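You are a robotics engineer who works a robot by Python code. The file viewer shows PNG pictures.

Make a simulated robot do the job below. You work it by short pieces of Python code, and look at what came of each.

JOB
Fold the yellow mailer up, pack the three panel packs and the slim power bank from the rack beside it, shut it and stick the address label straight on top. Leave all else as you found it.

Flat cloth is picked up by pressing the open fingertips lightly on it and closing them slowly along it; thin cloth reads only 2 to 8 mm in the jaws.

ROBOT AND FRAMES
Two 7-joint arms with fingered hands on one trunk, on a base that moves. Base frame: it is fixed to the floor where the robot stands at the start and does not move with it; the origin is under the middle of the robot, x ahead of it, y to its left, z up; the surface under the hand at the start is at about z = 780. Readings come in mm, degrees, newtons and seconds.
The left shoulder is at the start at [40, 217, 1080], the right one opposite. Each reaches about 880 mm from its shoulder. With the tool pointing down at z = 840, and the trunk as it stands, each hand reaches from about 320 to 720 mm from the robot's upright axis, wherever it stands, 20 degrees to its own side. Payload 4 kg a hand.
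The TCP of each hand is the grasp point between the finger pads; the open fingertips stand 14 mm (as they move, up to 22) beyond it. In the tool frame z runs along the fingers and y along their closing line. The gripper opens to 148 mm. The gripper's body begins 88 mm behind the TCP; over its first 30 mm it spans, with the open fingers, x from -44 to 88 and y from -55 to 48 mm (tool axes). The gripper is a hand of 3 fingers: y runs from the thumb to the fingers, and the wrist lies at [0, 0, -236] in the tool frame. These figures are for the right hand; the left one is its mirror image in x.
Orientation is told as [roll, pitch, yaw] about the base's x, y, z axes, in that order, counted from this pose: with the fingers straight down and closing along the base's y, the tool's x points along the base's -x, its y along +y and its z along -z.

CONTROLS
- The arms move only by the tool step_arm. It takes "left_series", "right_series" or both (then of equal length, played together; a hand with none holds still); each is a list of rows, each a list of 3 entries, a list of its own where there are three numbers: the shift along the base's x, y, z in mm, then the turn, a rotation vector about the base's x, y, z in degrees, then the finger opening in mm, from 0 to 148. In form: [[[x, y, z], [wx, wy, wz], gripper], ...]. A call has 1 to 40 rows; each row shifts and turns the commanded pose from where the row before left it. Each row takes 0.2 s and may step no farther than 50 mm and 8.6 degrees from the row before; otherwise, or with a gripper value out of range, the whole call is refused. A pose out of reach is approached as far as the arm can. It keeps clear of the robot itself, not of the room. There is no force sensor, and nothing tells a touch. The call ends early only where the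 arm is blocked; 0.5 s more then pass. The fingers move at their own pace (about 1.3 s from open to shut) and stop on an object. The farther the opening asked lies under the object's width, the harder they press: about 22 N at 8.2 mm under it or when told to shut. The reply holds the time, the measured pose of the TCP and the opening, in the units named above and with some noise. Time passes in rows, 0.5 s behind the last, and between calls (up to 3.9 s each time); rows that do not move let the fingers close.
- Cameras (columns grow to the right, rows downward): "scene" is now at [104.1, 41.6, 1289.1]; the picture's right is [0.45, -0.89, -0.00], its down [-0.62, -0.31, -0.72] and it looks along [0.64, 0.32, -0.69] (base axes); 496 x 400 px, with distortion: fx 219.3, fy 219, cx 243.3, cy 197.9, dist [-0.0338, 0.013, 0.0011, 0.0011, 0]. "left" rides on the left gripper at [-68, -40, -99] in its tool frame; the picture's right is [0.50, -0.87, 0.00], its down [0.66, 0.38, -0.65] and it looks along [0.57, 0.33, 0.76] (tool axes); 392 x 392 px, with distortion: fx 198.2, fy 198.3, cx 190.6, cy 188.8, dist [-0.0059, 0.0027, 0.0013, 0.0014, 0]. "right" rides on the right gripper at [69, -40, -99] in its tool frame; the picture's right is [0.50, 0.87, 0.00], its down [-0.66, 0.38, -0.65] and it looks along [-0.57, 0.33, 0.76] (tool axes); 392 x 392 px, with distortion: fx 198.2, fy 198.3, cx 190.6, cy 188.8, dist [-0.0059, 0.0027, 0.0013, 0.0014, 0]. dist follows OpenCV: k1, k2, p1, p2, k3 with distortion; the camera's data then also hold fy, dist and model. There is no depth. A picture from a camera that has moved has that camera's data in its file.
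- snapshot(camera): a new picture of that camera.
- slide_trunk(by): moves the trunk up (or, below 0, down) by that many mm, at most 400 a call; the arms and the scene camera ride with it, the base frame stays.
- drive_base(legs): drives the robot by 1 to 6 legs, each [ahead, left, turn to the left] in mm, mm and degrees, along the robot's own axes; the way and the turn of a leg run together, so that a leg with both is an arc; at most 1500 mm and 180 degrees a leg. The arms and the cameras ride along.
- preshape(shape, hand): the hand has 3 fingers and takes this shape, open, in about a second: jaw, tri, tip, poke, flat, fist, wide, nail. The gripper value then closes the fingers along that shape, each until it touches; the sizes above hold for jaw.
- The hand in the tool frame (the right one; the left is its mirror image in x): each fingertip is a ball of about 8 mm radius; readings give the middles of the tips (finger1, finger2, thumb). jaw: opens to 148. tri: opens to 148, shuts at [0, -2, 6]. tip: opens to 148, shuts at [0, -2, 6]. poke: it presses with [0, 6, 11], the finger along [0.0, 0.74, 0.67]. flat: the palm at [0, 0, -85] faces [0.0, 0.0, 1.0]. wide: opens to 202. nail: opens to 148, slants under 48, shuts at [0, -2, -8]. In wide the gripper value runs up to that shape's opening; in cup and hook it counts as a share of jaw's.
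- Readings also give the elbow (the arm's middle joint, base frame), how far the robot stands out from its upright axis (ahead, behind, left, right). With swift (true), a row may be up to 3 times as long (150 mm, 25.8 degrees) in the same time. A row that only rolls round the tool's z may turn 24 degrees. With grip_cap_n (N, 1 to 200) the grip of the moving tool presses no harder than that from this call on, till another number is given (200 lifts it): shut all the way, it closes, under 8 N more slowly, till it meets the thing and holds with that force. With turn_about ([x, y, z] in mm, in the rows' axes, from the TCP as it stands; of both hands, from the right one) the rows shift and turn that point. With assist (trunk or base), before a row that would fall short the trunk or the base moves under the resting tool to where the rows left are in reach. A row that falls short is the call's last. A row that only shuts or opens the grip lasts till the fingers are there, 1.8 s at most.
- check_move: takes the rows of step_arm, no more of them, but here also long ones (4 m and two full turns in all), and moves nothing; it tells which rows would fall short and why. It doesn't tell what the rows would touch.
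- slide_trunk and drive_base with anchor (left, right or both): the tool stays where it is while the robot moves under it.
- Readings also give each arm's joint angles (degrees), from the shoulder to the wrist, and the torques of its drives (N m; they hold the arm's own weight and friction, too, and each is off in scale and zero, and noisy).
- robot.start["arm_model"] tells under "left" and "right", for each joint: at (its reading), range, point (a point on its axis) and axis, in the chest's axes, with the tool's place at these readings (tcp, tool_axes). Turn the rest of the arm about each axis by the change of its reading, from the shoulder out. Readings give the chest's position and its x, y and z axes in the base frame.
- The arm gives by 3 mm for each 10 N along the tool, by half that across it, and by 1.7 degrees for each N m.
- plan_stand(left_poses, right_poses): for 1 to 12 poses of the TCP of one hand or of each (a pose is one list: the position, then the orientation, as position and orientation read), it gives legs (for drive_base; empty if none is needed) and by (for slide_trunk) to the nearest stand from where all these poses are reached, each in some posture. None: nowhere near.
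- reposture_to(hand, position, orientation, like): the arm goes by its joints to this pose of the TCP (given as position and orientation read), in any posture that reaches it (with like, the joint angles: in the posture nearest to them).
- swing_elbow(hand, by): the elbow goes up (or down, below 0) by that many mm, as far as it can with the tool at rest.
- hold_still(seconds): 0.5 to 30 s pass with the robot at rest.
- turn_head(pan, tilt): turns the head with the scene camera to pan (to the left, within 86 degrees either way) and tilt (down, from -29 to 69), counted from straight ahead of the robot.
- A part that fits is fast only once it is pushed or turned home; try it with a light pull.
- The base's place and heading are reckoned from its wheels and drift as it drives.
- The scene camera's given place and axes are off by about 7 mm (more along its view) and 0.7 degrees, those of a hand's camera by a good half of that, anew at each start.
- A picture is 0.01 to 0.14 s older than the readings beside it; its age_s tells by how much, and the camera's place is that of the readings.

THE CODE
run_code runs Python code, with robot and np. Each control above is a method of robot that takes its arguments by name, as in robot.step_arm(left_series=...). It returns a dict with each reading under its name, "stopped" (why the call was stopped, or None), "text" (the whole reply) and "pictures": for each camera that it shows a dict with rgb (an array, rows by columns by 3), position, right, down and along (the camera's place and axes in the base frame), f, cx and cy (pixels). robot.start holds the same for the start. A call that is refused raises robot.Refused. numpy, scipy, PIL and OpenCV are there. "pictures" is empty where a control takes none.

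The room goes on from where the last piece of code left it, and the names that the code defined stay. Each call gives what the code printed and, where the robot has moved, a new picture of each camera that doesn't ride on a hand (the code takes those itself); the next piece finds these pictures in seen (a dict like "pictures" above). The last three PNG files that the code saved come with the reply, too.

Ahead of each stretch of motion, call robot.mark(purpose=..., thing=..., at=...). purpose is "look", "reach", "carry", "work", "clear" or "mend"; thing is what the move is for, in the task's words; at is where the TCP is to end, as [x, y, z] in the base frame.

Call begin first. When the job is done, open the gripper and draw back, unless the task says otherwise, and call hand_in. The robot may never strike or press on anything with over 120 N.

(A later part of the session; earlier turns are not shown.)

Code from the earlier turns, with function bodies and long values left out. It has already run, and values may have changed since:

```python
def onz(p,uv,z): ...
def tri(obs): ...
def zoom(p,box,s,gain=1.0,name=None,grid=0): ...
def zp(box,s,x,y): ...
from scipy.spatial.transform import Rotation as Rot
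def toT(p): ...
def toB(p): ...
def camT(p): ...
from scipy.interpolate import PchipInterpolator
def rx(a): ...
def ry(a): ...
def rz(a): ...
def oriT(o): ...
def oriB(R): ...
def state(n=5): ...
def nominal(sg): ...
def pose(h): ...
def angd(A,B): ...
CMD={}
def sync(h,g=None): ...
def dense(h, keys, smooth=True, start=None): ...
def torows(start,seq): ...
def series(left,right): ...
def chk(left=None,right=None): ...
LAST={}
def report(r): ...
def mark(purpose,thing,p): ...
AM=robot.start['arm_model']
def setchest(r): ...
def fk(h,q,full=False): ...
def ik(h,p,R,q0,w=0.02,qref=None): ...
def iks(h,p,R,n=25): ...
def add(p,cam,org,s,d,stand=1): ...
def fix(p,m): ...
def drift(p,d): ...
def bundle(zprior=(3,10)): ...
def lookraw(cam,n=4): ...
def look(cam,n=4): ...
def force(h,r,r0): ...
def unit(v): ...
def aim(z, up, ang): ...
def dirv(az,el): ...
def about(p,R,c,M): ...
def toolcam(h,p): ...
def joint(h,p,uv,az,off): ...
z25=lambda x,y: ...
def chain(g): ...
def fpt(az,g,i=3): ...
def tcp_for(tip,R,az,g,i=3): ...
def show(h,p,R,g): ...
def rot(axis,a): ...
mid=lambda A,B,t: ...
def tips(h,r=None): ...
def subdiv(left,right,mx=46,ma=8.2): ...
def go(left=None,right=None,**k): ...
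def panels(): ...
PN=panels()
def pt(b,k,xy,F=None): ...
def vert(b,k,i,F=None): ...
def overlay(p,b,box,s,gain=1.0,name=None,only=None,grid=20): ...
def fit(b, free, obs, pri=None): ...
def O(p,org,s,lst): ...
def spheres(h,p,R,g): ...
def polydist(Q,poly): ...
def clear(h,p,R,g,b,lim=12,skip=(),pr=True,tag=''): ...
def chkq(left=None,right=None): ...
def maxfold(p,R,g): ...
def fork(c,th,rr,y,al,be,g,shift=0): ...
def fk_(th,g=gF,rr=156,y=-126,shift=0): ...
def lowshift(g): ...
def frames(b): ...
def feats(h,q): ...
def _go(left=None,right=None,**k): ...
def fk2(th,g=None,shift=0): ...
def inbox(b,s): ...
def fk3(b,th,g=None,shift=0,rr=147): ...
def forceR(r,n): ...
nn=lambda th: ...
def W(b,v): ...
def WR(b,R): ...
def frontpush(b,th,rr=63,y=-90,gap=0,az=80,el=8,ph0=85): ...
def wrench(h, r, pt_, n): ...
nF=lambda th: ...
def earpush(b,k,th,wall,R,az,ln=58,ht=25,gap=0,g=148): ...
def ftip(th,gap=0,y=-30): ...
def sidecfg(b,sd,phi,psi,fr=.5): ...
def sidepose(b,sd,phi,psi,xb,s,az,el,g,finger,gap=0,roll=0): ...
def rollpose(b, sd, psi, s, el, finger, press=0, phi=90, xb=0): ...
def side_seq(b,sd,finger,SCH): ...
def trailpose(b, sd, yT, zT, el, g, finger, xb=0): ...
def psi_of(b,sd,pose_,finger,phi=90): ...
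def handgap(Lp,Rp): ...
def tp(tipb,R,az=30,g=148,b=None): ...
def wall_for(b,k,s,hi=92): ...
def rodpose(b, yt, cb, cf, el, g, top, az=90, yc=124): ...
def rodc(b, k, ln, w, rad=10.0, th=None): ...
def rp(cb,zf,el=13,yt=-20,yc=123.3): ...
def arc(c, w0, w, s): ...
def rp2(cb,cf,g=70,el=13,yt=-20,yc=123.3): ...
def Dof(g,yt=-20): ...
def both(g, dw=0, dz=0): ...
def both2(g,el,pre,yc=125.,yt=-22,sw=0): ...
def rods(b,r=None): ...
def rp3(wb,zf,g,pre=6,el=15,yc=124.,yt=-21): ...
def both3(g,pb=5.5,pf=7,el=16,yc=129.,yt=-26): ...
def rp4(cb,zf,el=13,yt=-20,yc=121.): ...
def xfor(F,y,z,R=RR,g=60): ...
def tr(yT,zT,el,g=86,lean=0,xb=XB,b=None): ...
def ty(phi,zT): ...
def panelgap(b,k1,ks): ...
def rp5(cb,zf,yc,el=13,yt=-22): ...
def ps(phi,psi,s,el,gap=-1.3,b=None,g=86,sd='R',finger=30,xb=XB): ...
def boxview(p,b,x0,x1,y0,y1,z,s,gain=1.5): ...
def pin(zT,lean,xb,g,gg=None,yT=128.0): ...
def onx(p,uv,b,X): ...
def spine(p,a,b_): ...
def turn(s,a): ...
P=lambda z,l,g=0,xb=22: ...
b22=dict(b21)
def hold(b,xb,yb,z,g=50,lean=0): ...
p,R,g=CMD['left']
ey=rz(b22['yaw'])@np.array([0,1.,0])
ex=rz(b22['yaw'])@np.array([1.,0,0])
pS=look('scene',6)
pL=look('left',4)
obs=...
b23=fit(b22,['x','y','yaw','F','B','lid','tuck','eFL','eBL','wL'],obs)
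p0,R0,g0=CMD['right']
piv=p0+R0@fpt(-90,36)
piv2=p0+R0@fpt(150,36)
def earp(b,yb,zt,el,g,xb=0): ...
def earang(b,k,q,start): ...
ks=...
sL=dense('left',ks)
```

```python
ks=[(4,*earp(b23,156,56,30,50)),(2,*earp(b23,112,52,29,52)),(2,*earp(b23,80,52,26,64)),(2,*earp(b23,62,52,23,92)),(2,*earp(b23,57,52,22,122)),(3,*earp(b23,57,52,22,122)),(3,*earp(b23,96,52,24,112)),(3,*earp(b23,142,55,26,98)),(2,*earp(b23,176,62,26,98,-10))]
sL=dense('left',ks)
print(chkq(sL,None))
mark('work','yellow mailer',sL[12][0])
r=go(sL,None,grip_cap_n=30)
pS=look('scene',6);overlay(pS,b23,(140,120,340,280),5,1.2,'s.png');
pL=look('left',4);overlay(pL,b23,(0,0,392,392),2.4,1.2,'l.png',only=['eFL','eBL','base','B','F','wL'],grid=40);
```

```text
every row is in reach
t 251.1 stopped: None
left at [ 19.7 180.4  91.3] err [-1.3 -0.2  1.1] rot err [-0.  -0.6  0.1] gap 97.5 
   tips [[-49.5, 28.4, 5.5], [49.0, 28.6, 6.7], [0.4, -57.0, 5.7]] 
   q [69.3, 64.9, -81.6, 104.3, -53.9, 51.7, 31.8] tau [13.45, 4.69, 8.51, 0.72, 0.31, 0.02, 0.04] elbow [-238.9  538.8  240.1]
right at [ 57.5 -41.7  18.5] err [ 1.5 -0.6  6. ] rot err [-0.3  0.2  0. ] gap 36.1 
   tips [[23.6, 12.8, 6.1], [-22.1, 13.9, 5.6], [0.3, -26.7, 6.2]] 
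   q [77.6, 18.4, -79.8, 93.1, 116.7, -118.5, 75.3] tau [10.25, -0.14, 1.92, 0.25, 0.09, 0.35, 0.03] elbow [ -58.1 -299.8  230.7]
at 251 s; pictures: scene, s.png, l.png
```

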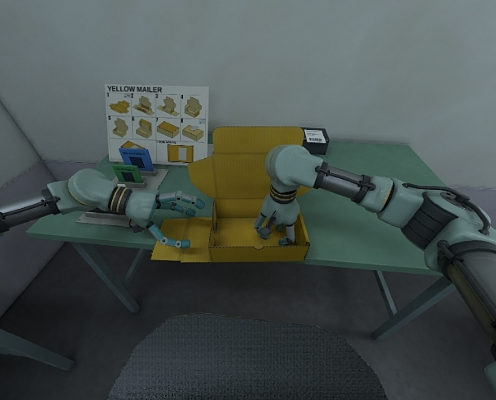

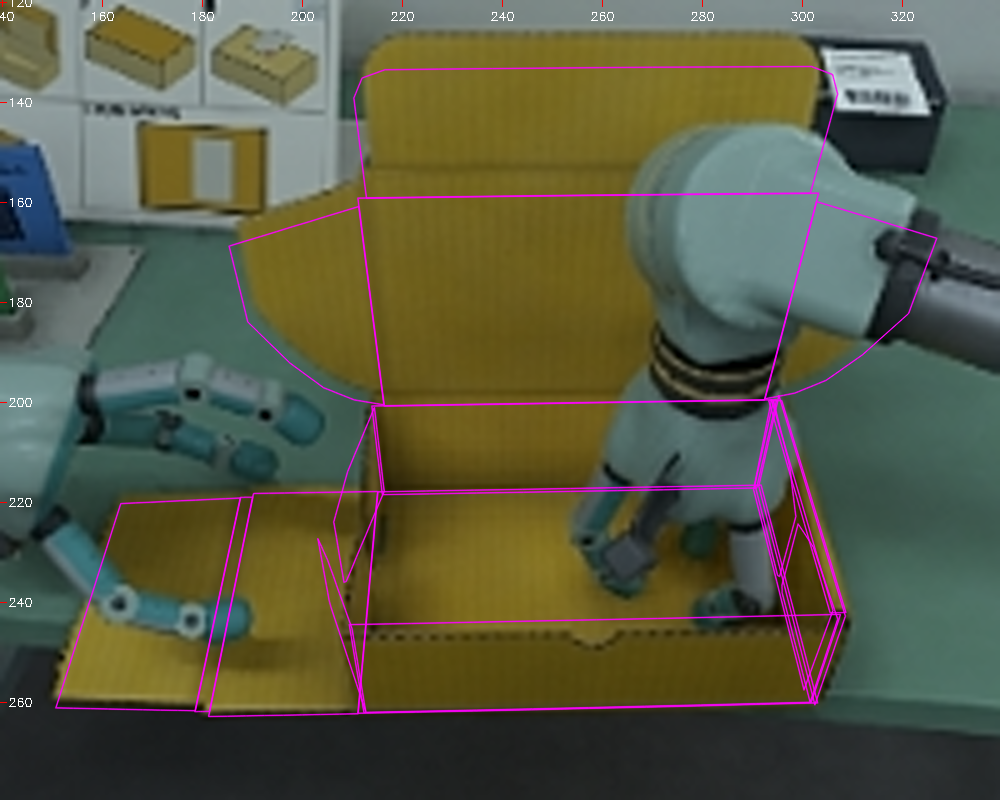

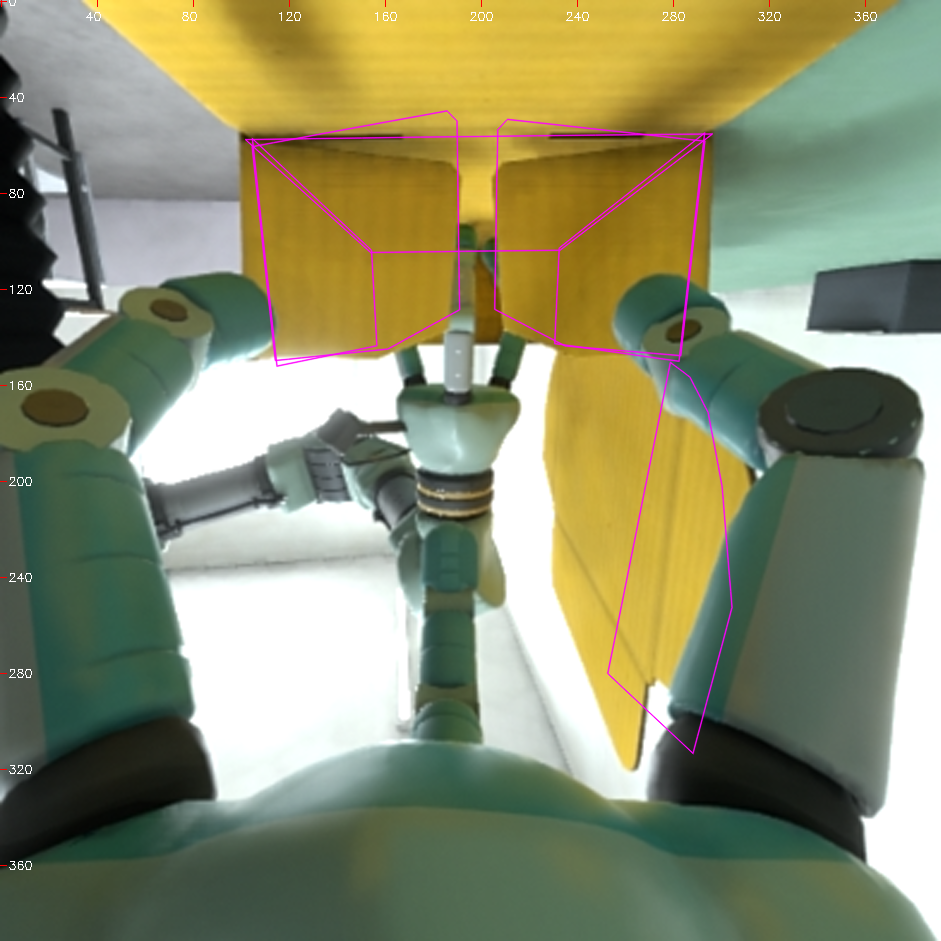

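```python
obs=O(pL,(0,0),2.4,[('lid',(299.7,108.5,0),(652,684)),('tuck',(365.7,100,0),(630,768)),('eFL',1,(459,170)),('eBL',1,(497,170)),('base',(-56,111.9,0),(311,137)),('base',(-24,111.9,0),(402,137)),('base',(24,111.9,0),(551,136)),('base',(56,111.9,0),(644,135)),('B',(151.7,115.5,-2.5),(703,358))])
obs+=O(pS,(140,120),5,[('iL',(-70.5,274.3,0),(54,699)),('oL',(-77,194.5,0),(204,710)),('oR',(-77,-194.5,-2.5),(851,620)),('base',(-79.2,-120.8,-2.5),(819,701)),('lid',(299.7,108.5,0),(366,172)),('wL',5,(238,226)),('F',(-151.7,115.5,0),(349,637)),('F',(-151.7,-115.5,0),(843,630)),('tuck',(369.7,90,0),(395,34)),('tuck',(369.7,-90,0),(785,33))])
c=dict(b23);c.update(eFL=88,eBL=88,F=86,B=86)
b24=fit(c,['x','y','yaw','F','B','lid','tuck','eFL','eBL','wL'],obs)
overlay(pL,b24,(0,0,392,392),2.4,1.2,'l.png',only=['eFL','eBL','base','lid','tuck','B','F','wL','oL'],grid=40);overlay(pS,b24,(140,120,340,280),5,1.2,'s.png');
print([panelgap(sidecfg(b24,'L',ph,ps_),'iL',['wL','lid']) for ph,ps_ in ((55,25),(65,29),(75,32),(85,35),(90,45),(90,70))])
zoom(pS,(20,120,200,260),5,1.3,'r.png',grid=20);
```

```text
{'x': 51.9, 'y': 15.7, 'yaw': 6.9, 'F': 84.5, 'B': 85.7, 'lid': 4.4, 'tuck': 1.3, 'eFL': 94.4, 'eBL': 99.2, 'wL': -0.3} rms 1.39
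[{'wL': 10.7}, {'wL': 8.6}, {'wL': 7.8}, {'wL': 7.6, 'lid': 8.5}, {'wL': 7.6, 'lid': 7.8}, {'wL': 7.6, 'lid': 7.7}]
at 251 s; pictures: l.png, s.png, r.png
```

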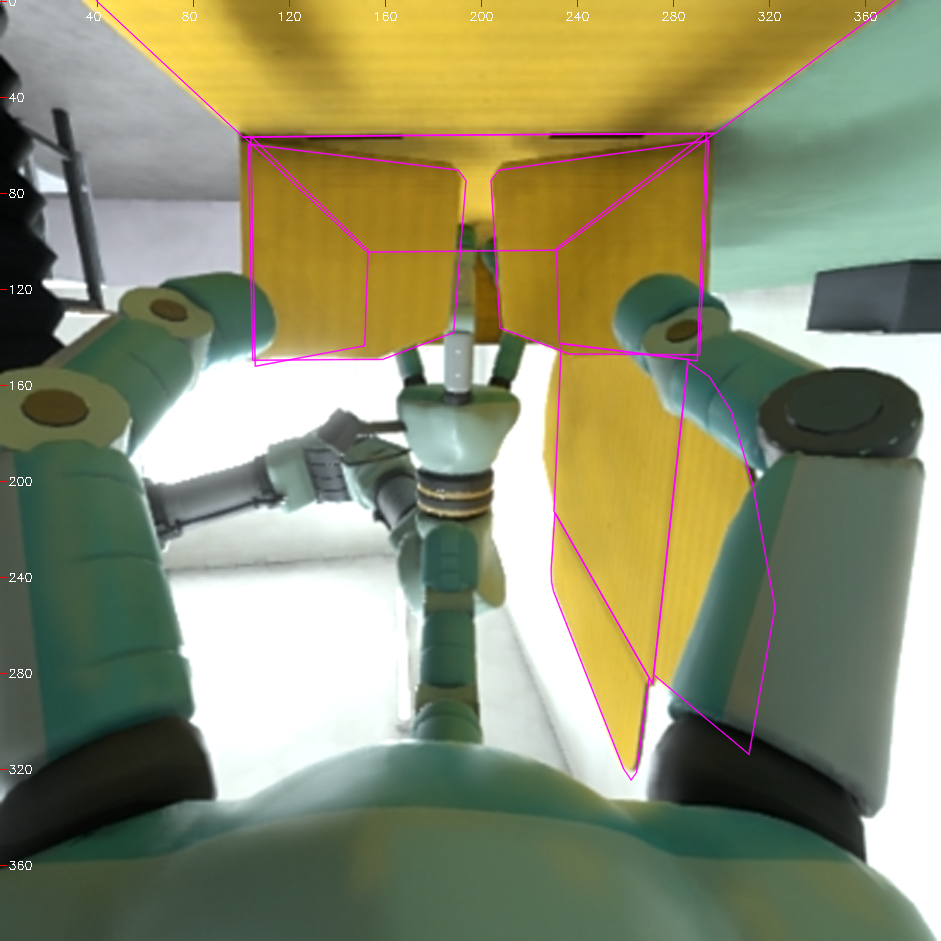

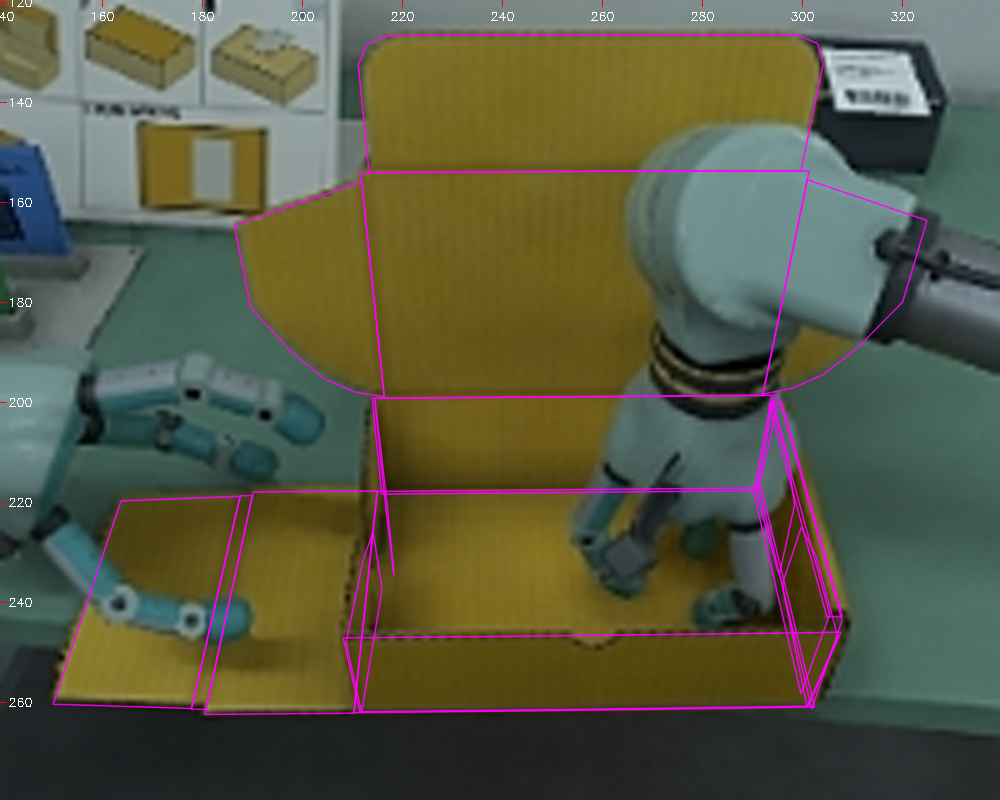

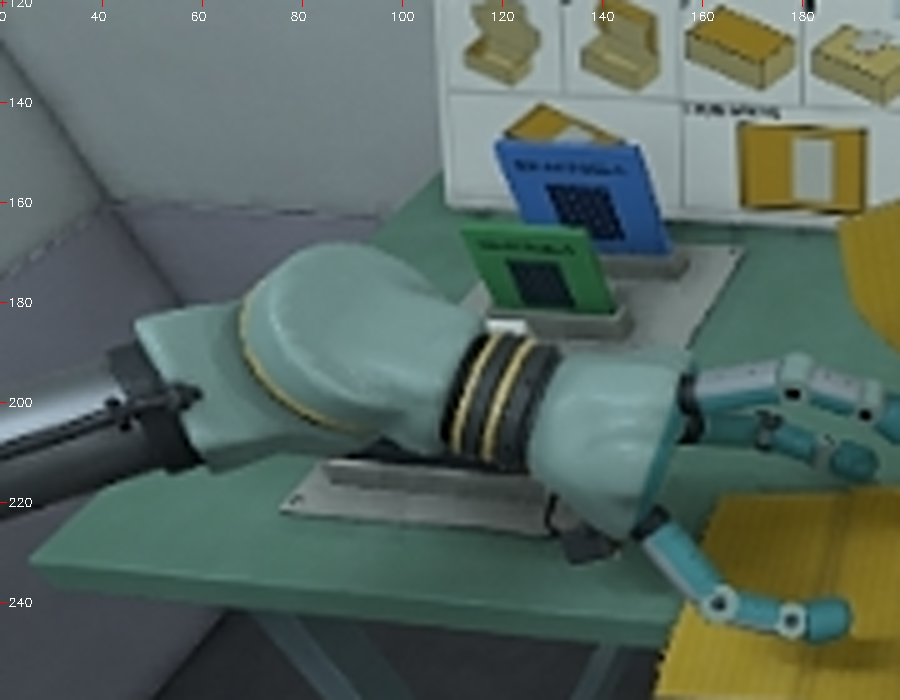

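```python
def trL(yT,zT,el,g=86,lean=0,xb=0,b=None,gg=None):
    b=b or b24
    p,R,_=trailpose(b,'L',yT,zT,el,gg or g,30,xb)
    if lean:
        c=W(b,[xb,yT,zT]);M=rot(rz(b['yaw'])@np.array([0,1.,0]),-lean);p=c+M@(p-c);R=M@R
    return p,R,g
for a in [(67,30),(67,38),(66,46),(65,54),(63,62),(61,70),(58,77),(55,83)]: print(a,psi_of(b24,'L',trL(129.5,*a),30))
SL=[(0,0,-58,50,42,12,148,32),(6,3,-58,50,42,16,148,29),(14,7,-58,50,43,23,148,25),(23,11,-58,50,45,29,148,20),(32,15,-58,50,49,34,148,14),(41,19,-56,50,55,37,138,8),(50,24,-50,50,62,38,124,2),(59,28,-40,50,70,37,110,0),(68,31,-28,50,78,35,96,0),(76,33,-16,51,85,34,86,0),(83,35,-6,52,89,33,86,0)]
lift=side_seq(b24,'L',30,SL)
for q,a in zip(lift,SL): clear('left',*q,sidecfg(b24,'L',a[0],a[1]),lim=12,tag=str(a[:2]))
ex=rz(b24['yaw'])@np.array([1.,0,0]);ey=rz(b24['yaw'])@np.array([0,1.,0])
p1,R1,_=lift[0];p0,R0,g0=CMD['left']
app=dense('left',[(4,np.array([-62,222,112.]),mid(R0,R1,.4),120),(3,np.array([-118,258,50.]),mid(R0,R1,.8),140),(4,p1-50*ex+[0,0,-4],R1,148),(3,p1+[0,0,-9],R1,148)])
for q in app: clear('left',*q,b24,lim=14)
print(chkq(app+lift,None))
```

```text
(67, 30) (np.float64(37.5), np.float64(53.6))
(67, 38) (np.float64(48.0), np.float64(53.2))
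(66, 46) (np.float64(59.5), np.float64(52.4))
(65, 54) (np.float64(71.0), np.float64(52.4))
(63, 62) (np.float64(83.5), np.float64(52.8))
(61, 70) (np.float64(95.5), np.float64(54.4))
(58, 77) (np.float64(106.5), np.float64(56.9))
(55, 83) (np.float64(116.0), np.float64(60.0))
(0, 0) left [-77. 235. -76.] {'iL': 'f30_tip -2'}
(6, 3) left [-80. 242. -59.] {'iL': 'f30_tip -1'}
(14, 7) left [-84. 249. -36.] {'iL': 'f30_tip -1'}
(23, 11) left [-85. 253. -10.] {'iL': 'f30_tip 0'}
(32, 15) left [-83. 256.  13.] {'iL': 'f30_tip 0'}
(41, 19) left [-71. 252.  38.] {'iL': 'f30_tip 0'}
(50, 24) left [-50. 241.  60.] {'iL': 'f30_tip 0'}
(59, 28) left [-28. 220.  76.] {'iL': 'f30_tip 0'}
(68, 31) left [ -6. 196.  88.] {'iL': 'f30_tip 0'}
(76, 33) left [ 14. 175.  95.] {'iL': 'f30_tip 0'}
(83, 35) left [ 28. 158.  95.] {'iL': 'f30_tip 0'}
 left [ -1. 190. 103.] {}
 left [-22. 200. 109.] {}
 left [-42. 211. 112.] {}
 left [-62. 222. 112.] {}
 left [-84. 236. 101.] {}
 left [-106.  251.   77.] {}
 left [-118.  258.   50.] {}
 left [-122.  253.   16.] {}
 left [-125.  244.  -26.] {}
 left [-126.  234.  -62.] {}
 left [-127.  229.  -80.] {}
 left [-120.  229.  -82.] {}
 left [-101.  231.  -84.] {'iL': 'f30_tip 11'}
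 left [-77. 235. -85.] {'iL': 'f30_mid 7'}
left hand would fall short: row 20, 21, 22, 23, 24, 25 (row 20: joint 3, 5 at its end (1 is at the shoulder); short by 29.0 mm and 12.0 degrees; another posture of the arm reaches the last pose; with assist the robot looks for a place from which the rows are in reach)
at 251 s; pictures: scene
```

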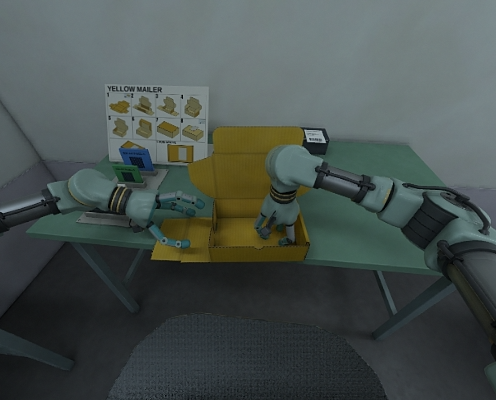

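```python
print({j:(v['range']) for j,v in enumerate(robot.start['arm_model']['left']['joints'])} if 'joints' in robot.start['arm_model']['left'] else robot.start['arm_model']['left'])
def mkL(az0,ro0,el0,g0):
    S=[]
    for (ph,ps_,xb,s,az,el,g,ro),w in zip(SL,[1,.95,.85,.72,.55,.4,.25,.12,.04,0,0]):
        S.append((ph,ps_,xb,s,az+(az0-42)*w,el+(el0-12)*w,min(g,g0),ro+(ro0-32)*w))
    lift=side_seq(b24,'L',30,S);p1,R1,g1=lift[0];p0,R0,_=CMD['left']
    app=dense('left',[(4,np.array([-62,222,112.]),mid(R0,R1,.4),min(120,g1)),(3,np.array([p1[0]-41,258,50.]),mid(R0,R1,.8),g1),(4,p1-50*ex+[0,0,-4],R1,g1),(3,p1+[0,0,-9],R1,g1)])
    return app,lift,S
def minclear(h,seq,bs,skip=()):
    best=(99,'')
    for q,b in zip(seq,bs):
        for k,v in clear(h,*q,b,lim=40,skip=skip,pr=False).items():
            n,d=v.split()
            if k=='iL' and n=='f30_tip': continue
            if float(d)<best[0]: best=(float(d),k+' '+n)
    return best
for az0 in (28,42,55):
  for ro0 in (0,16,32):
    for el0 in (0,12):
        app,lift,S=mkL(az0,ro0,el0,148)
        t=chkq(app+lift+[trL(129.5,67,38),trL(129.5,65,54),trL(129.5,61,70),trL(129.5,55,83)],None)
        print(az0,ro0,el0,minclear('left',lift,[sidecfg(b24,'L',a[0],a[1]) for a in S]),t[:130])
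```

```text
{'at': [-7.87, 132.2, 15.9, 114.04, -77.39, 93.07, -89.08], 'range': [[-66.0, 170.0], [-23.0, 147.0], [-147.0, 147.0], [2.0, 144.0], [-164.0, 164.0], [-164.0, 164.0], [-172.0, 172.0]], 'point': [[35.7, 144.6, 1.2], [35.7, 214.8, 1.3], [45.5, 295.8, 74.4], [97.7, 479.4, 247.1], [188.5, 455.8, 248.1], [350.8, 367.1, 209.4], [351.2, 367.2, 154.4]], 'axis': [[0.0, -1.0, -0.0016], [0.9911, 0.0002, -0.1329], [-0.0893, -0.7398, -0.6669], [0.1768, 0.6472, -0.7416], [-0.8588, 0.4695, 0.2049], [0.0101, 0.8647, 0.5021], [-0.0071, -0.0022, 1.0]], 'slides': [False, False, False, False, False, False, False], 'tcp': [352.4, 367.6, -26.3], 'tool_axes': [[-1.0, -0.0002, -0.0071], [-0.0002, 1.0, 0.0022], [0.0071, 0.0022, -1.0]]}
28 0 0 (3.0, 'table f-90_tip') left hand would fall short: row 20, 21, 22, 23, 24, 25, 26, 27, 28, 29 (row 20: joint 5, 7 at its end (1 is at the shoulder); shor
28 0 12 (15.0, 'oL f150_tip') every row is in reach
28 16 0 (15.0, 'oL f150_tip') left hand would fall short: row 20, 21, 22, 23, 24, 25 (row 20: joint 5 at its end (1 is at the shoulder); short by 12.0 mm and 5.
28 16 12 (15.0, 'oL f150_tip') every row is in reach
28 32 0 (15.0, 'oL f150_tip') left hand would fall short: row 20, 21, 22, 23, 24 (row 20: joint 5 at its end (1 is at the shoulder); short by 12.0 mm and 6.0 de
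28 32 12 (15.0, 'oL f150_tip') left hand would fall short: row 19, 20, 21, 22, 23, 24, 25, 26, 27, 28, 29 (row 19: joint 4 at its end (1 is at the shoulder); sho
42 0 0 (-141.0, 'table f-90_tip') left hand would fall short: row 20, 21, 22, 23 (row 20: joint 5 at its end (1 is at the shoulder); short by 20.0 mm and 5.0 degree
42 0 12 (-1.0, 'iL f30_mid') every row is in reach
42 16 0 (9.0, 'table f-90_tip') left hand would fall short: row 20, 21, 22, 23, 24 (row 20: joint 5 at its end (1 is at the shoulder); short by 15.0 mm and 5.0 de
42 16 12 (15.0, 'oL f150_tip') every row is in reach
42 32 0 (15.0, 'oL f150_tip') left hand would fall short: row 20, 21, 22, 23, 24 (row 20: joint 3, 5 at its end (1 is at the shoulder); short by 8.0 mm and 3.0 
42 32 12 (15.0, 'oL f150_tip') every row is in reach
55 0 0 (-141.0, 'table f-90_tip') every row is in reach
55 0 12 (-7.0, 'table f-90_tip') every row is in reach
55 16 0 (3.0, 'table f-90_tip') every row is in reach
55 16 12 (-2.0, 'iL f30_mid') every row is in reach
55 32 0 (15.0, 'oL f150_tip') left hand would fall short: row 20, 21, 22 (row 20: joint 3, 5 at its end (1 is at the shoulder); short by 13.0 mm and 5.0 degrees
55 32 12 (-2.0, 'iL f30_mid') every row is in reach
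at 251 s; pictures: scene
```

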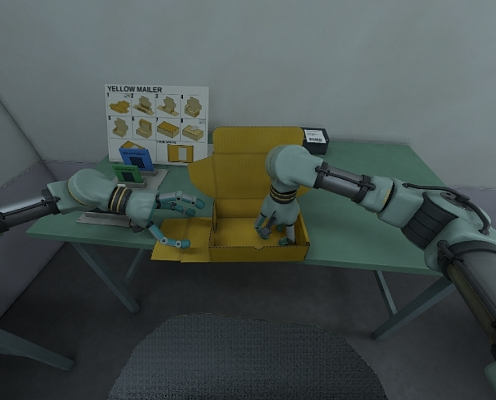

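```python
def ik(h,q,p,R,it=40):
    q=np.array(q,float);lo,hi=np.array(AM[h]['range']).T
    for _ in range(it):
        P_,R_,pts,axs=fk(h,q,True)
        e=np.r_[p-P_,np.radians(Rot.from_matrix(R@R_.T).as_rotvec(degrees=True))*250]
        if np.abs(e).max()<.3: break
        J=np.array([np.r_[np.cross(a,P_-pp),a*250] for a,pp in zip(axs,pts)]).T
        Wt=np.diag([1,1,1,1,2,2,2.])
        dq=np.degrees(Wt@J.T@np.linalg.solve(J@Wt@J.T+25*np.eye(6),e));m=np.abs(dq).max()
        q=np.clip(q+dq*min(1,10/m),lo,hi)
    return q,np.abs(e).max()
def trace(h,seq,every=1,q=None):
    q=np.array(LAST['r'][h+'_joint angles']) if q is None else q;out=[]
    for s in subdiv(*((seq,None) if h=='left' else (None,seq)))[0 if h=='left' else 1]:
        q,e=ik(h,q,s[0],s[1]);out.append(np.r_[q,e])
    return np.array(out)
for a in [(42,16,12),(55,16,4),(55,24,6),(62,30,6)]:
    app,lift,S=mkL(*a,148);o=trace('left',app+lift)
    print(a,minclear('left',lift,[sidecfg(b24,'L',x[0],x[1]) for x in S]),'\n q5',np.round(o[:,4]).astype(int).tolist(),'\n q6',np.round(o[:,5]).astype(int).tolist(),'\n q4',np.round(o[:,3]).astype(int).tolist())
kw,n=series(app[:11],None);print(robot.check_move(**kw))
```

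```text
(42, 16, 12) (15.0, 'oL f150_tip') 
 q5 [-50, -46, -40, -29, 5, 48, 69, 71, 71, 70, 70, 71, 72, 73, 74, 82, 101, 130, 164, 164, 164, 164, 157, 160, 164, 164, 164] 
 q6 [45, 37, 29, 22, 15, 19, 29, 38, 48, 57, 62, 62, 59, 57, 56, 48, 35, 23, 16, 13, 9, 4, 1, -11, -22, -32, -37] 
 q4 [111, 118, 124, 129, 133, 135, 135, 132, 126, 120, 118, 117, 115, 112, 114, 120, 128, 134, 137, 138, 138, 139, 132, 126, 119, 112, 107]
(55, 16, 4) (10.0, 'table f-90_tip') 
 q5 [-49, -43, -35, -23, -4, 17, 31, 36, 37, 38, 39, 40, 40, 40, 39, 40, 45, 54, 65, 73, 96, 106, 117, 129, 137, 142] 
 q6 [47, 41, 36, 32, 29, 33, 38, 43, 46, 50, 56, 59, 59, 58, 57, 56, 47, 31, 15, 0, -15, -27, -34, -41, -48, -51] 
 q4 [110, 116, 120, 124, 126, 125, 124, 120, 117, 113, 107, 103, 102, 100, 97, 99, 106, 116, 124, 129, 130, 129, 124, 118, 111, 106]
(55, 24, 6) (15.0, 'oL f150_tip') 
 q5 [-49, -43, -35, -24, -5, 16, 31, 37, 41, 43, 44, 44, 44, 43, 44, 49, 54, 60, 75, 86, 43, 82, 91, 99, 105, 117, 129, 138, 143] 
 q6 [47, 41, 36, 32, 29, 32, 37, 42, 48, 53, 57, 56, 55, 54, 52, 44, 36, 29, 13, 5, -3, -9, -16, -22, -27, -34, -40, -47, -50] 
 q4 [110, 115, 120, 123, 126, 126, 125, 122, 116, 110, 107, 106, 104, 101, 103, 110, 114, 119, 126, 128, 131, 131, 131, 130, 129, 125, 118, 111, 106]
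(62, 30, 6) (-0.0, 'iL f30_mid') 
 q5 [-49, -43, -36, -27, -12, 4, 17, 23, 27, 30, 32, 32, 31, 30, 31, 34, 37, 39, 37, 17, -43, -72, -81, -81, -80, -70, -58, -51, -47] 
 q6 [49, 44, 40, 37, 35, 37, 41, 44, 48, 52, 55, 55, 54, 54, 53, 44, 36, 28, 13, 7, 5, 10, 16, 20, 24, 28, 32, 39, 42] 
 q4 [109, 114, 118, 121, 123, 123, 122, 119, 113, 108, 105, 104, 102, 98, 100, 107, 111, 116, 123, 126, 129, 129, 130, 129, 128, 124, 118, 111, 106]
{'stopped': None, 'text': 'every row is in reach\nleft fingertips at the last pose, as now bent (base frame): [[269.0, 575.0, 697.0], [352.0, 596.0, 745.0], [349.0, 606.0, 648.0]]', 'every row is in reach': '', 'left fingertips at the last pose, as now bent (base frame)': [[269.0, 575.0, 697.0], [352.0, 596.0, 745.0], [349.0, 606.0, 648.0]], 'pictures': {}}
at 251 s; pictures: scene
```

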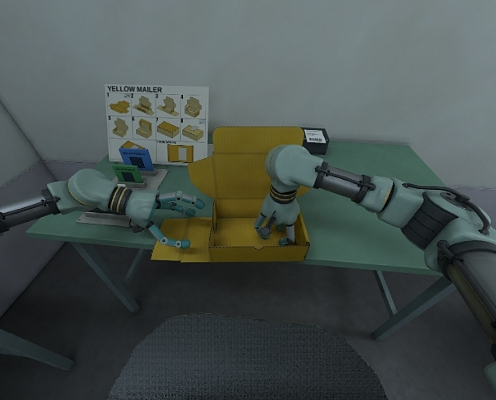

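```python
base=[(0,0,-58,50),(6,3,-58,50),(14,7,-58,50),(23,11,-58,50),(32,15,-57,50),(41,19,-54,50),(50,24,-46,50),(59,28,-36,50),(68,31,-24,50),(76,33,-13,51),(83,35,-4,52)]
def mk2(az0,el0,ro0,g0,az4,el4,ro4,g4,el7):
    ph=np.array([b_[0] for b_ in base])
    f=lambda v:PchipInterpolator([0,32,59,83],v)(ph)
    return [b_+(a,e,g_,r_) for b_,a,e,g_,r_ in zip(base,f([az0,az4,88,90]),f([el0,el4,el7,32]),f([g0,g4,92,86]),f([ro0,ro4,0,0]))]
def cl2(S,lift):
    best=99;pen=0
    for q,a in zip(lift,S):
        for k,v in clear('left',*q,sidecfg(b24,'L',a[0],a[1]),lim=30,pr=False).items():
            n,d=v.split();d=float(d)
            if k=='iL' and n.startswith('f30'): pen=min(pen,d);continue
            best=min(best,d)
    return best,pen
def appr(lift):
    p1,R1,g1=lift[0];p0,R0,_=CMD['left']
    return dense('left',[(4,np.array([-66,215,110.]),mid(R0,R1,.4),min(110,g1)),(3,np.array([p1[0]-42,p1[1]+12,50.]),mid(R0,R1,.8),g1),(4,p1-48*ex+[0,0,-4],R1,g1),(3,p1+[0,0,-9],R1,g1)])
rng=np.random.default_rng(0);res=[]
import time;t0=time.time()
q_app=None
while time.time()-t0<40:
    a=(rng.uniform(52,68),rng.uniform(-6,8),rng.uniform(10,36),rng.uniform(100,140),rng.uniform(60,88),rng.uniform(0,22),rng.uniform(0,34),rng.uniform(90,130),rng.uniform(8,28))
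    S=mk2(*a);lift=side_seq(b24,'L',30,S);c,pen=cl2(S,lift)
    if c<9 or pen<-6: continue
    o=trace('left',appr(lift)+lift)
    res.append((o[:,5].min(),c,pen,np.round(a),o[-1,4]))
res.sort(key=lambda x:-x[0])
for x in res[:10]: print(x)
```

```text
(np.float64(41.094545573591375), 14.0, -1.0, array([ 65.,  -5.,  34., 117.,  74.,   6.,  32.,  98.,  24.]), np.float64(-59.709541545241954))
(np.float64(38.93324741076428), 14.0, 0, array([ 65.,  -2.,  24., 136.,  80.,   5.,  33., 104.,  24.]), np.float64(-58.802793763332836))
(np.float64(38.702100197402274), 11.0, -1.0, array([ 68.,   4.,  19., 137.,  80.,   7.,  32., 103.,  14.]), np.float64(-56.127306850370395))
(np.float64(37.184885421038395), 9.0, -3.0, array([ 61.,  -4.,  27., 107.,  83.,  15.,  32., 115.,  13.]), np.float64(-56.984547405239105))
(np.float64(36.68002096105481), 14.0, -1.0, array([ 64.,   4.,  27., 134.,  72.,   7.,  30.,  93.,  27.]), np.float64(-57.91010925166852))
(np.float64(36.11418537072979), 10.0, -4.0, array([ 65.,   1.,  32., 107.,  64.,   5.,  29., 121.,  15.]), np.float64(-56.651881177834156))
(np.float64(35.22320362646206), 10.0, 0, array([ 58.,  -6.,  32., 120.,  72.,  13.,  29., 102.,  13.]), np.float64(-57.30114936547932))
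(np.float64(34.98141759971407), 14.0, -3.0, array([ 60.,   1.,  30., 117.,  81.,  16.,  32.,  95.,  23.]), np.float64(-57.79540030658955))
(np.float64(34.53829978163714), 13.0, -1.0, array([ 59.,  -0.,  25., 128.,  85.,  13.,  31., 107.,  23.]), np.float64(-57.654497506114446))
(np.float64(33.45295367622632), 10.0, -2.0, array([ 57.,  -2.,  23., 116.,  67.,   2.,  33., 113.,  15.]), np.float64(-56.035431376146974))
at 251 s; pictures: none, as the robot has not moved
```

```python
S=mk2(64,-2,30,124,76,6,32,102,22);lift=side_seq(b24,'L',30,S);print(cl2(S,lift));app=appr(lift)
print(minclear('left',app,[b24]*len(app)));o=trace('left',app+lift);print(np.round(o[:,5]))
t=[chkq(app+lift+[trL(129.5,67,38),trL(129.5,65,54),trL(129.5,61,70),trL(129.5,55,83)],None) for _ in range(2)];print(t)
assert all('every' in x for x in t)
mark('reach','yellow mailer',app[-1][0])
r=go(app,None,quiet=True)
pL=look('left',2);zoom(pL,(0,0,392,392),2,1.2,'r.png')
mark('work','yellow mailer',lift[5][0])
r=go(lift[:6],None)
pS=look('scene',6);overlay(pS,sidecfg(b24,'L',41,19),(120,120,340,290),4.5,1.2,'s.png');
pL=look('left',4);overlay(pL,sidecfg(b24,'L',41,19),(0,0,392,392),2.4,1.2,'l.png',only=['iL','oL','sL','wL'],grid=40);
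```

```text
(14.0, -1.0)
(8.0, 'iL f30_mid')
[48. 44. 41. 39. 40. 45. 50. 54. 58. 62. 65. 65. 65. 65. 64. 62. 58. 53. 48. 47. 46. 47. 47. 48. 49. 50. 50. 50. 50.]
['every row is in reach', 'every row is in reach']
t 256.6 stopped: None
left at [-52.7 231.   46.3] err [1.  0.5 1.3] rot err [ 0.2 -0.  -0. ] gap 102.7 
   tips [[-48.6, 28.2, 6.4], [57.6, 32.4, 4.3], [0.3, -57.5, 5.7]] 
   q [55.0, 77.4, -90.8, 109.3, -10.5, 44.8, 6.8] tau [9.99, 7.28, 6.93, 1.8, 0.08, 0.55, 0.07] elbow [-324.   573.   238.6]
right at [ 57.4 -41.7  18.5] err [ 1.4 -0.6  6. ] rot err [-0.3  0.3  0. ] gap 35.8 
   tips [[23.6, 12.8, 6.1], [-22.1, 13.9, 5.6], [0.3, -26.7, 6.2]] 
   q [77.3, 18.4, -79.7, 92.9, 116.4, -118.4, 75.1] tau [10.11, 0.11, 1.9, 0.57, -0.02, 0.48, 0.03] elbow [ -60.5 -298.6  229.2]
at 257 s; pictures: scene, r.png, s.png, l.png
```

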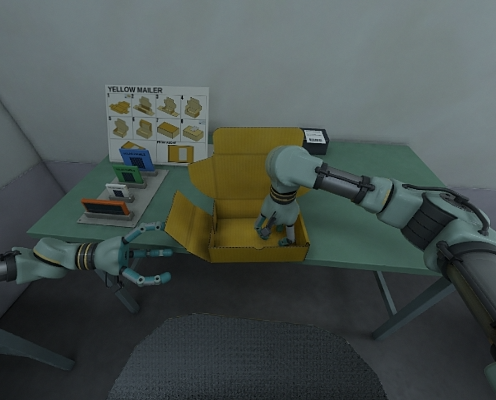

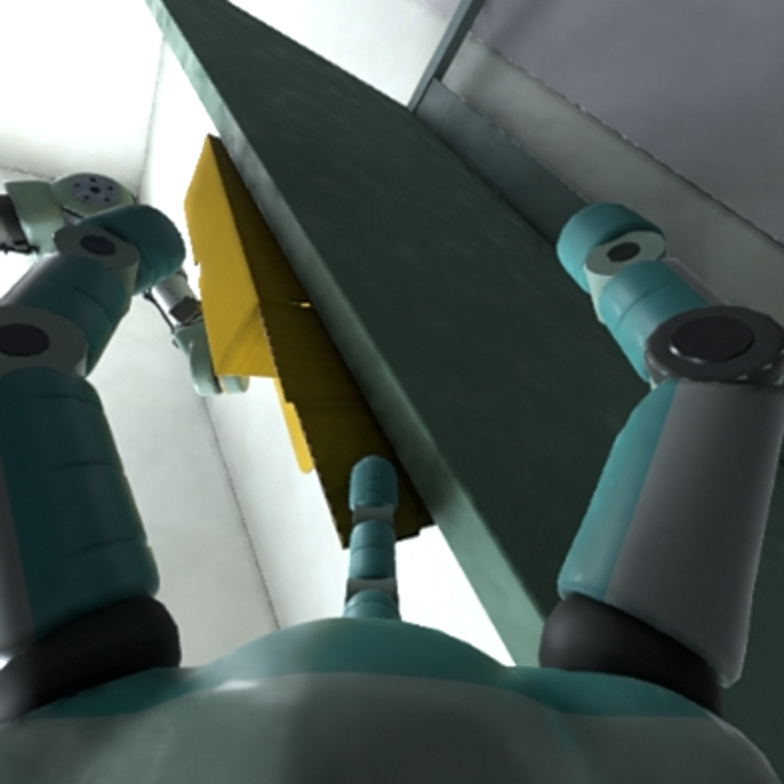

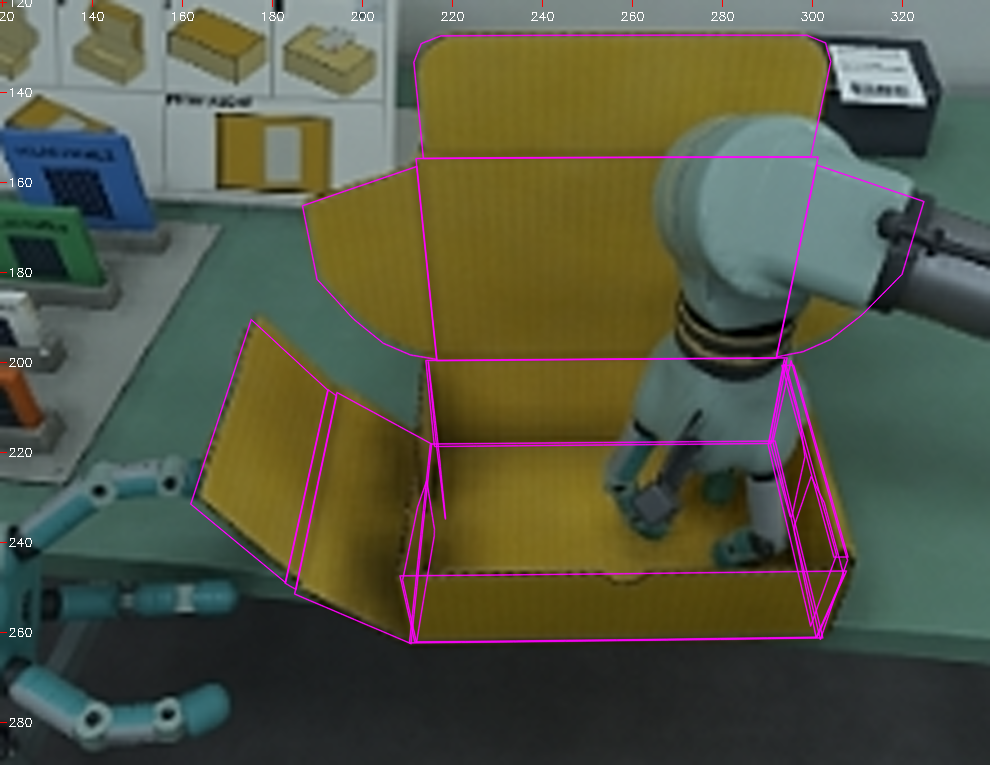

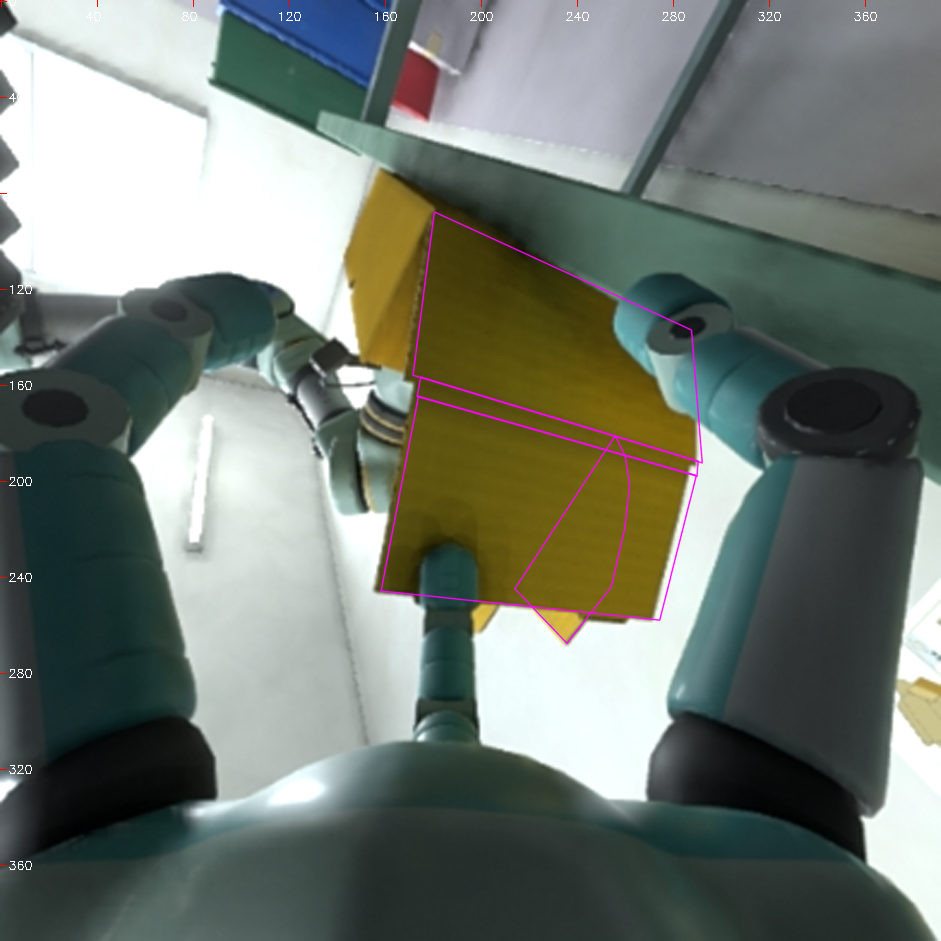

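```python
def tipsT(h):
    p,R=pose(h);r_=LAST['r'];return [p+R@np.array(t) for t in r_[h+'_fingertips']]
def inb(b,X): return rz(b['yaw']).T@(np.array(X)-[b['x'],b['y'],0])
print(inb(b24,tipsT('left')[1]),psi_of(b24,'L',(*pose('left'),116),30,43))
S2=[(50,23,-46,54,83,14,116,11),(59,27,-36,54,88,20,116,2),(68,31,-24,54,89,25,116,0),(76,34,-13,54,90,28,116,0),(83,37,-5,55,90,30,116,0),(88,41,0,55,90,31,116,0),(90,46,0,56,90,32,116,0)]
l2=[(p,R,100) for p,R,g in side_seq(b24,'L',30,S2)]
for q,a in zip(l2,S2): clear('left',*q,sidecfg(b24,'L',a[0],a[1]),lim=14,tag=str(a[:2])+str(np.round(inb(b24,q[0]+q[1]@(fpt(150,97)+fpt(-90,97))/2))))
print(chkq(l2,None))
mark('work','yellow mailer',l2[-1][0])
r=go(l2[:3],None)
pS=look('scene',6);overlay(pS,sidecfg(b24,'L',68,31),(120,120,340,290),4.5,1.2,'s.png');
pL=look('left',4);overlay(pL,sidecfg(b24,'L',68,31),(0,0,392,392),2.4,1.2,'l.png',only=['iL','oL','sL','wL'],grid=40);
```

```text
[-48.8 215.5 104.6] (np.float64(19.5), np.float64(56.4))
(50, 23)[-67. 216.  25.] left [-35. 223.  53.] {'iL': 'f30_tip 4', 'table': 'f-90_tip 6'}
(59, 27)[-40. 206.  38.] left [-11. 211.  67.] {'iL': 'f30_tip 3'}
(68, 31)[-25. 189.  49.] left [  6. 194.  77.] {'iL': 'f30_tip 2'}
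(76, 34)[-13. 172.  54.] left [ 19. 177.  81.] {'iL': 'f30_tip 1'}
(83, 37)[ -5. 155.  55.] left [ 30. 160.  83.] {'iL': 'f30_tip 0'}
(88, 41)[ -0. 140.  53.] left [ 36. 146.  80.] {'oL': 'f150_tip 11', 'iL': 'f30_tip -1'}
(90, 46)[  0. 132.  51.] left [ 37. 137.  78.] {'eFL': 'f150_tip 9', 'eBL': 'f-90_tip 11', 'oL': 'f-90_tip 4', 'iL': 'f30_tip -2'}
every row is in reach
t 258.3 stopped: None
left at [  6.9 194.2  77.5] err [1.2 0.1 0.4] rot err [ 0.  -0.3  0. ] gap 101.5 
   tips [[-49.8, 29.4, 6.1], [52.0, 31.3, 5.8], [-0.4, -58.1, 6.6]] 
   q [76.1, 67.6, -94.8, 104.9, -42.9, 48.2, 21.5] tau [13.8, 2.13, 7.69, 0.86, 0.16, -0.12, 0.14] elbow [-249.7  547.9  260. ]
right at [ 57.4 -41.7  18.5] err [ 1.4 -0.7  6. ] rot err [-0.3  0.3  0. ] gap 35.8 
   tips [[23.6, 12.8, 6.1], [-22.1, 13.9, 5.6], [0.3, -26.7, 6.2]] 
   q [77.4, 18.4, -79.7, 93.0, 116.4, -118.4, 75.2] tau [10.1, -0.34, 2.02, 0.75, -0.08, 0.47, 0.0] elbow [ -62.1 -298.   228.4]
at 258 s; pictures: scene, s.png, l.png
```

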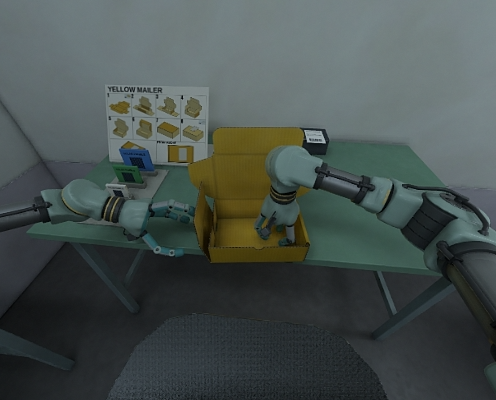

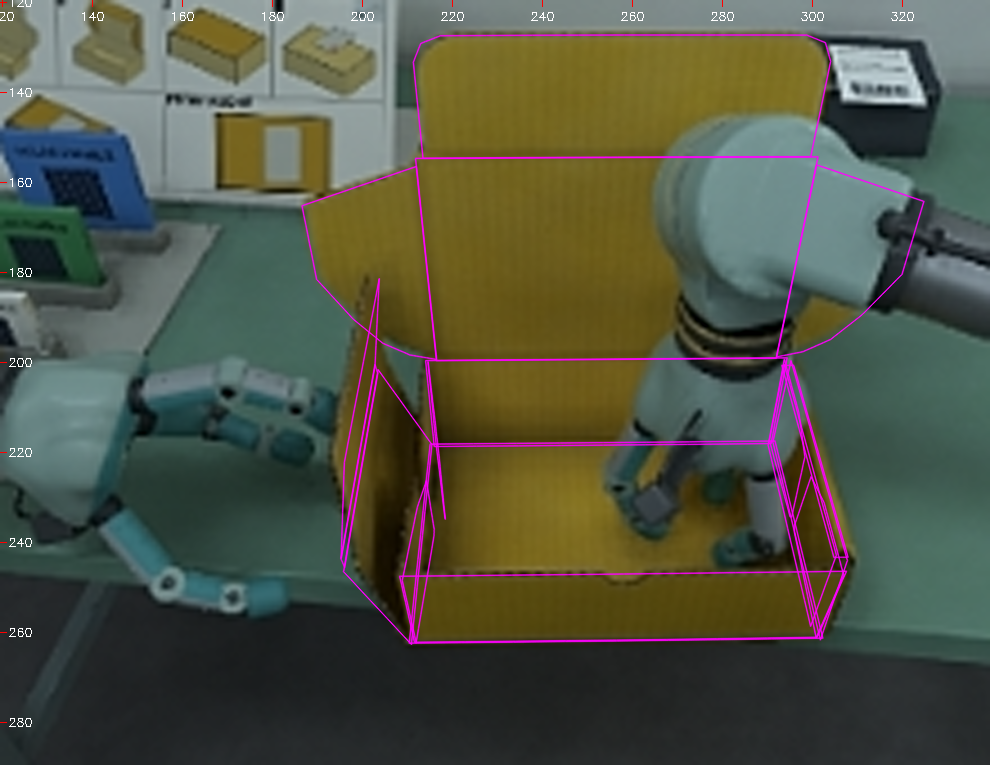

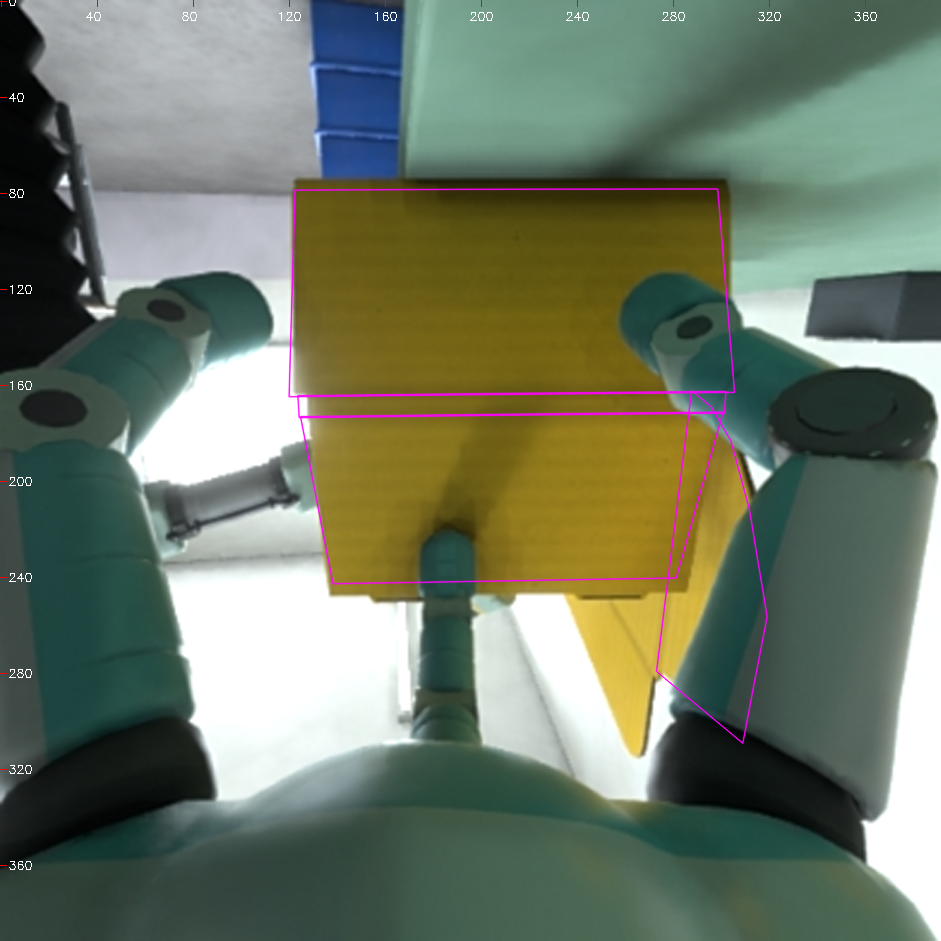

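```python
S3=[(76,32,-13,53,90,28,94,0),(83,34,-5,53,90,31,88,0),(88,38,0,53,90,34,86,0)]
l3=side_seq(b24,'L',30,S3)+[trL(130,65,39),trL(129.5,65,46),trL(129.5,64,54),trL(129.5,63,62)]
for q in l3[3:]: print(psi_of(b24,'L',q,30))
print(chkq(l3,None),handgap(l3,[CMD['right']]))
mark('work','yellow mailer',l3[-1][0])
r=go(l3,None)
print([np.round(inb(b24,t),1) for t in tipsT('left')])
c=sidecfg(b24,'L',90,83)
pS=look('scene',6);overlay(pS,c,(120,120,340,290),4.5,1.2,'s.png');
pR=look('right',4);overlay(pR,c,(0,0,392,392),2.2,1.2,'r.png',only=['iL','oL','sL','wL'],grid=40);
pL=look('left',4);overlay(pL,c,(0,0,392,392),2.2,1.2,'l.png',only=['iL','oL','sL','wL'],grid=40);
```

```text
(np.float64(50.5), np.float64(51.2))
(np.float64(60.5), np.float64(51.7))
(np.float64(72.0), np.float64(51.9))
(np.float64(83.5), np.float64(52.8))
every row is in reach 56
t 260.4 stopped: None
left at [ 40.3 125.2  82.6] err [1.5 0.5 2.3] rot err [-0.  -0.4  0.1] gap 70.4 
   tips [[-36.3, 18.4, 5.2], [38.0, 22.1, 5.3], [-0.1, -41.6, 4.6]] 
   q [112.4, 40.6, -124.5, 107.7, -75.9, 48.7, 74.1] tau [18.27, -4.26, 7.9, -0.66, 0.01, -0.54, 0.12] elbow [-132.   442.6  395.3]
right at [ 57.2 -41.2  18.4] err [ 1.2 -0.1  5.9] rot err [-0.4  0.3 -0. ] gap 35.8 
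   tips [[23.6, 12.8, 6.1], [-22.1, 13.9, 5.6], [0.3, -26.7, 6.2]] 
   q [77.7, 18.4, -79.8, 93.2, 116.8, -118.6, 75.5] tau [10.12, -0.13, 1.98, 0.65, 0.03, 0.55, 0.08] elbow [ -63.2 -299.1  227.3]
[array([-32.5, 127.3,  67.3]), array([ 1.3, 68.9, 98.6]), array([ 37.6, 126.4,  68.9])]
at 260 s; pictures: scene, s.png, r.png, l.png
```

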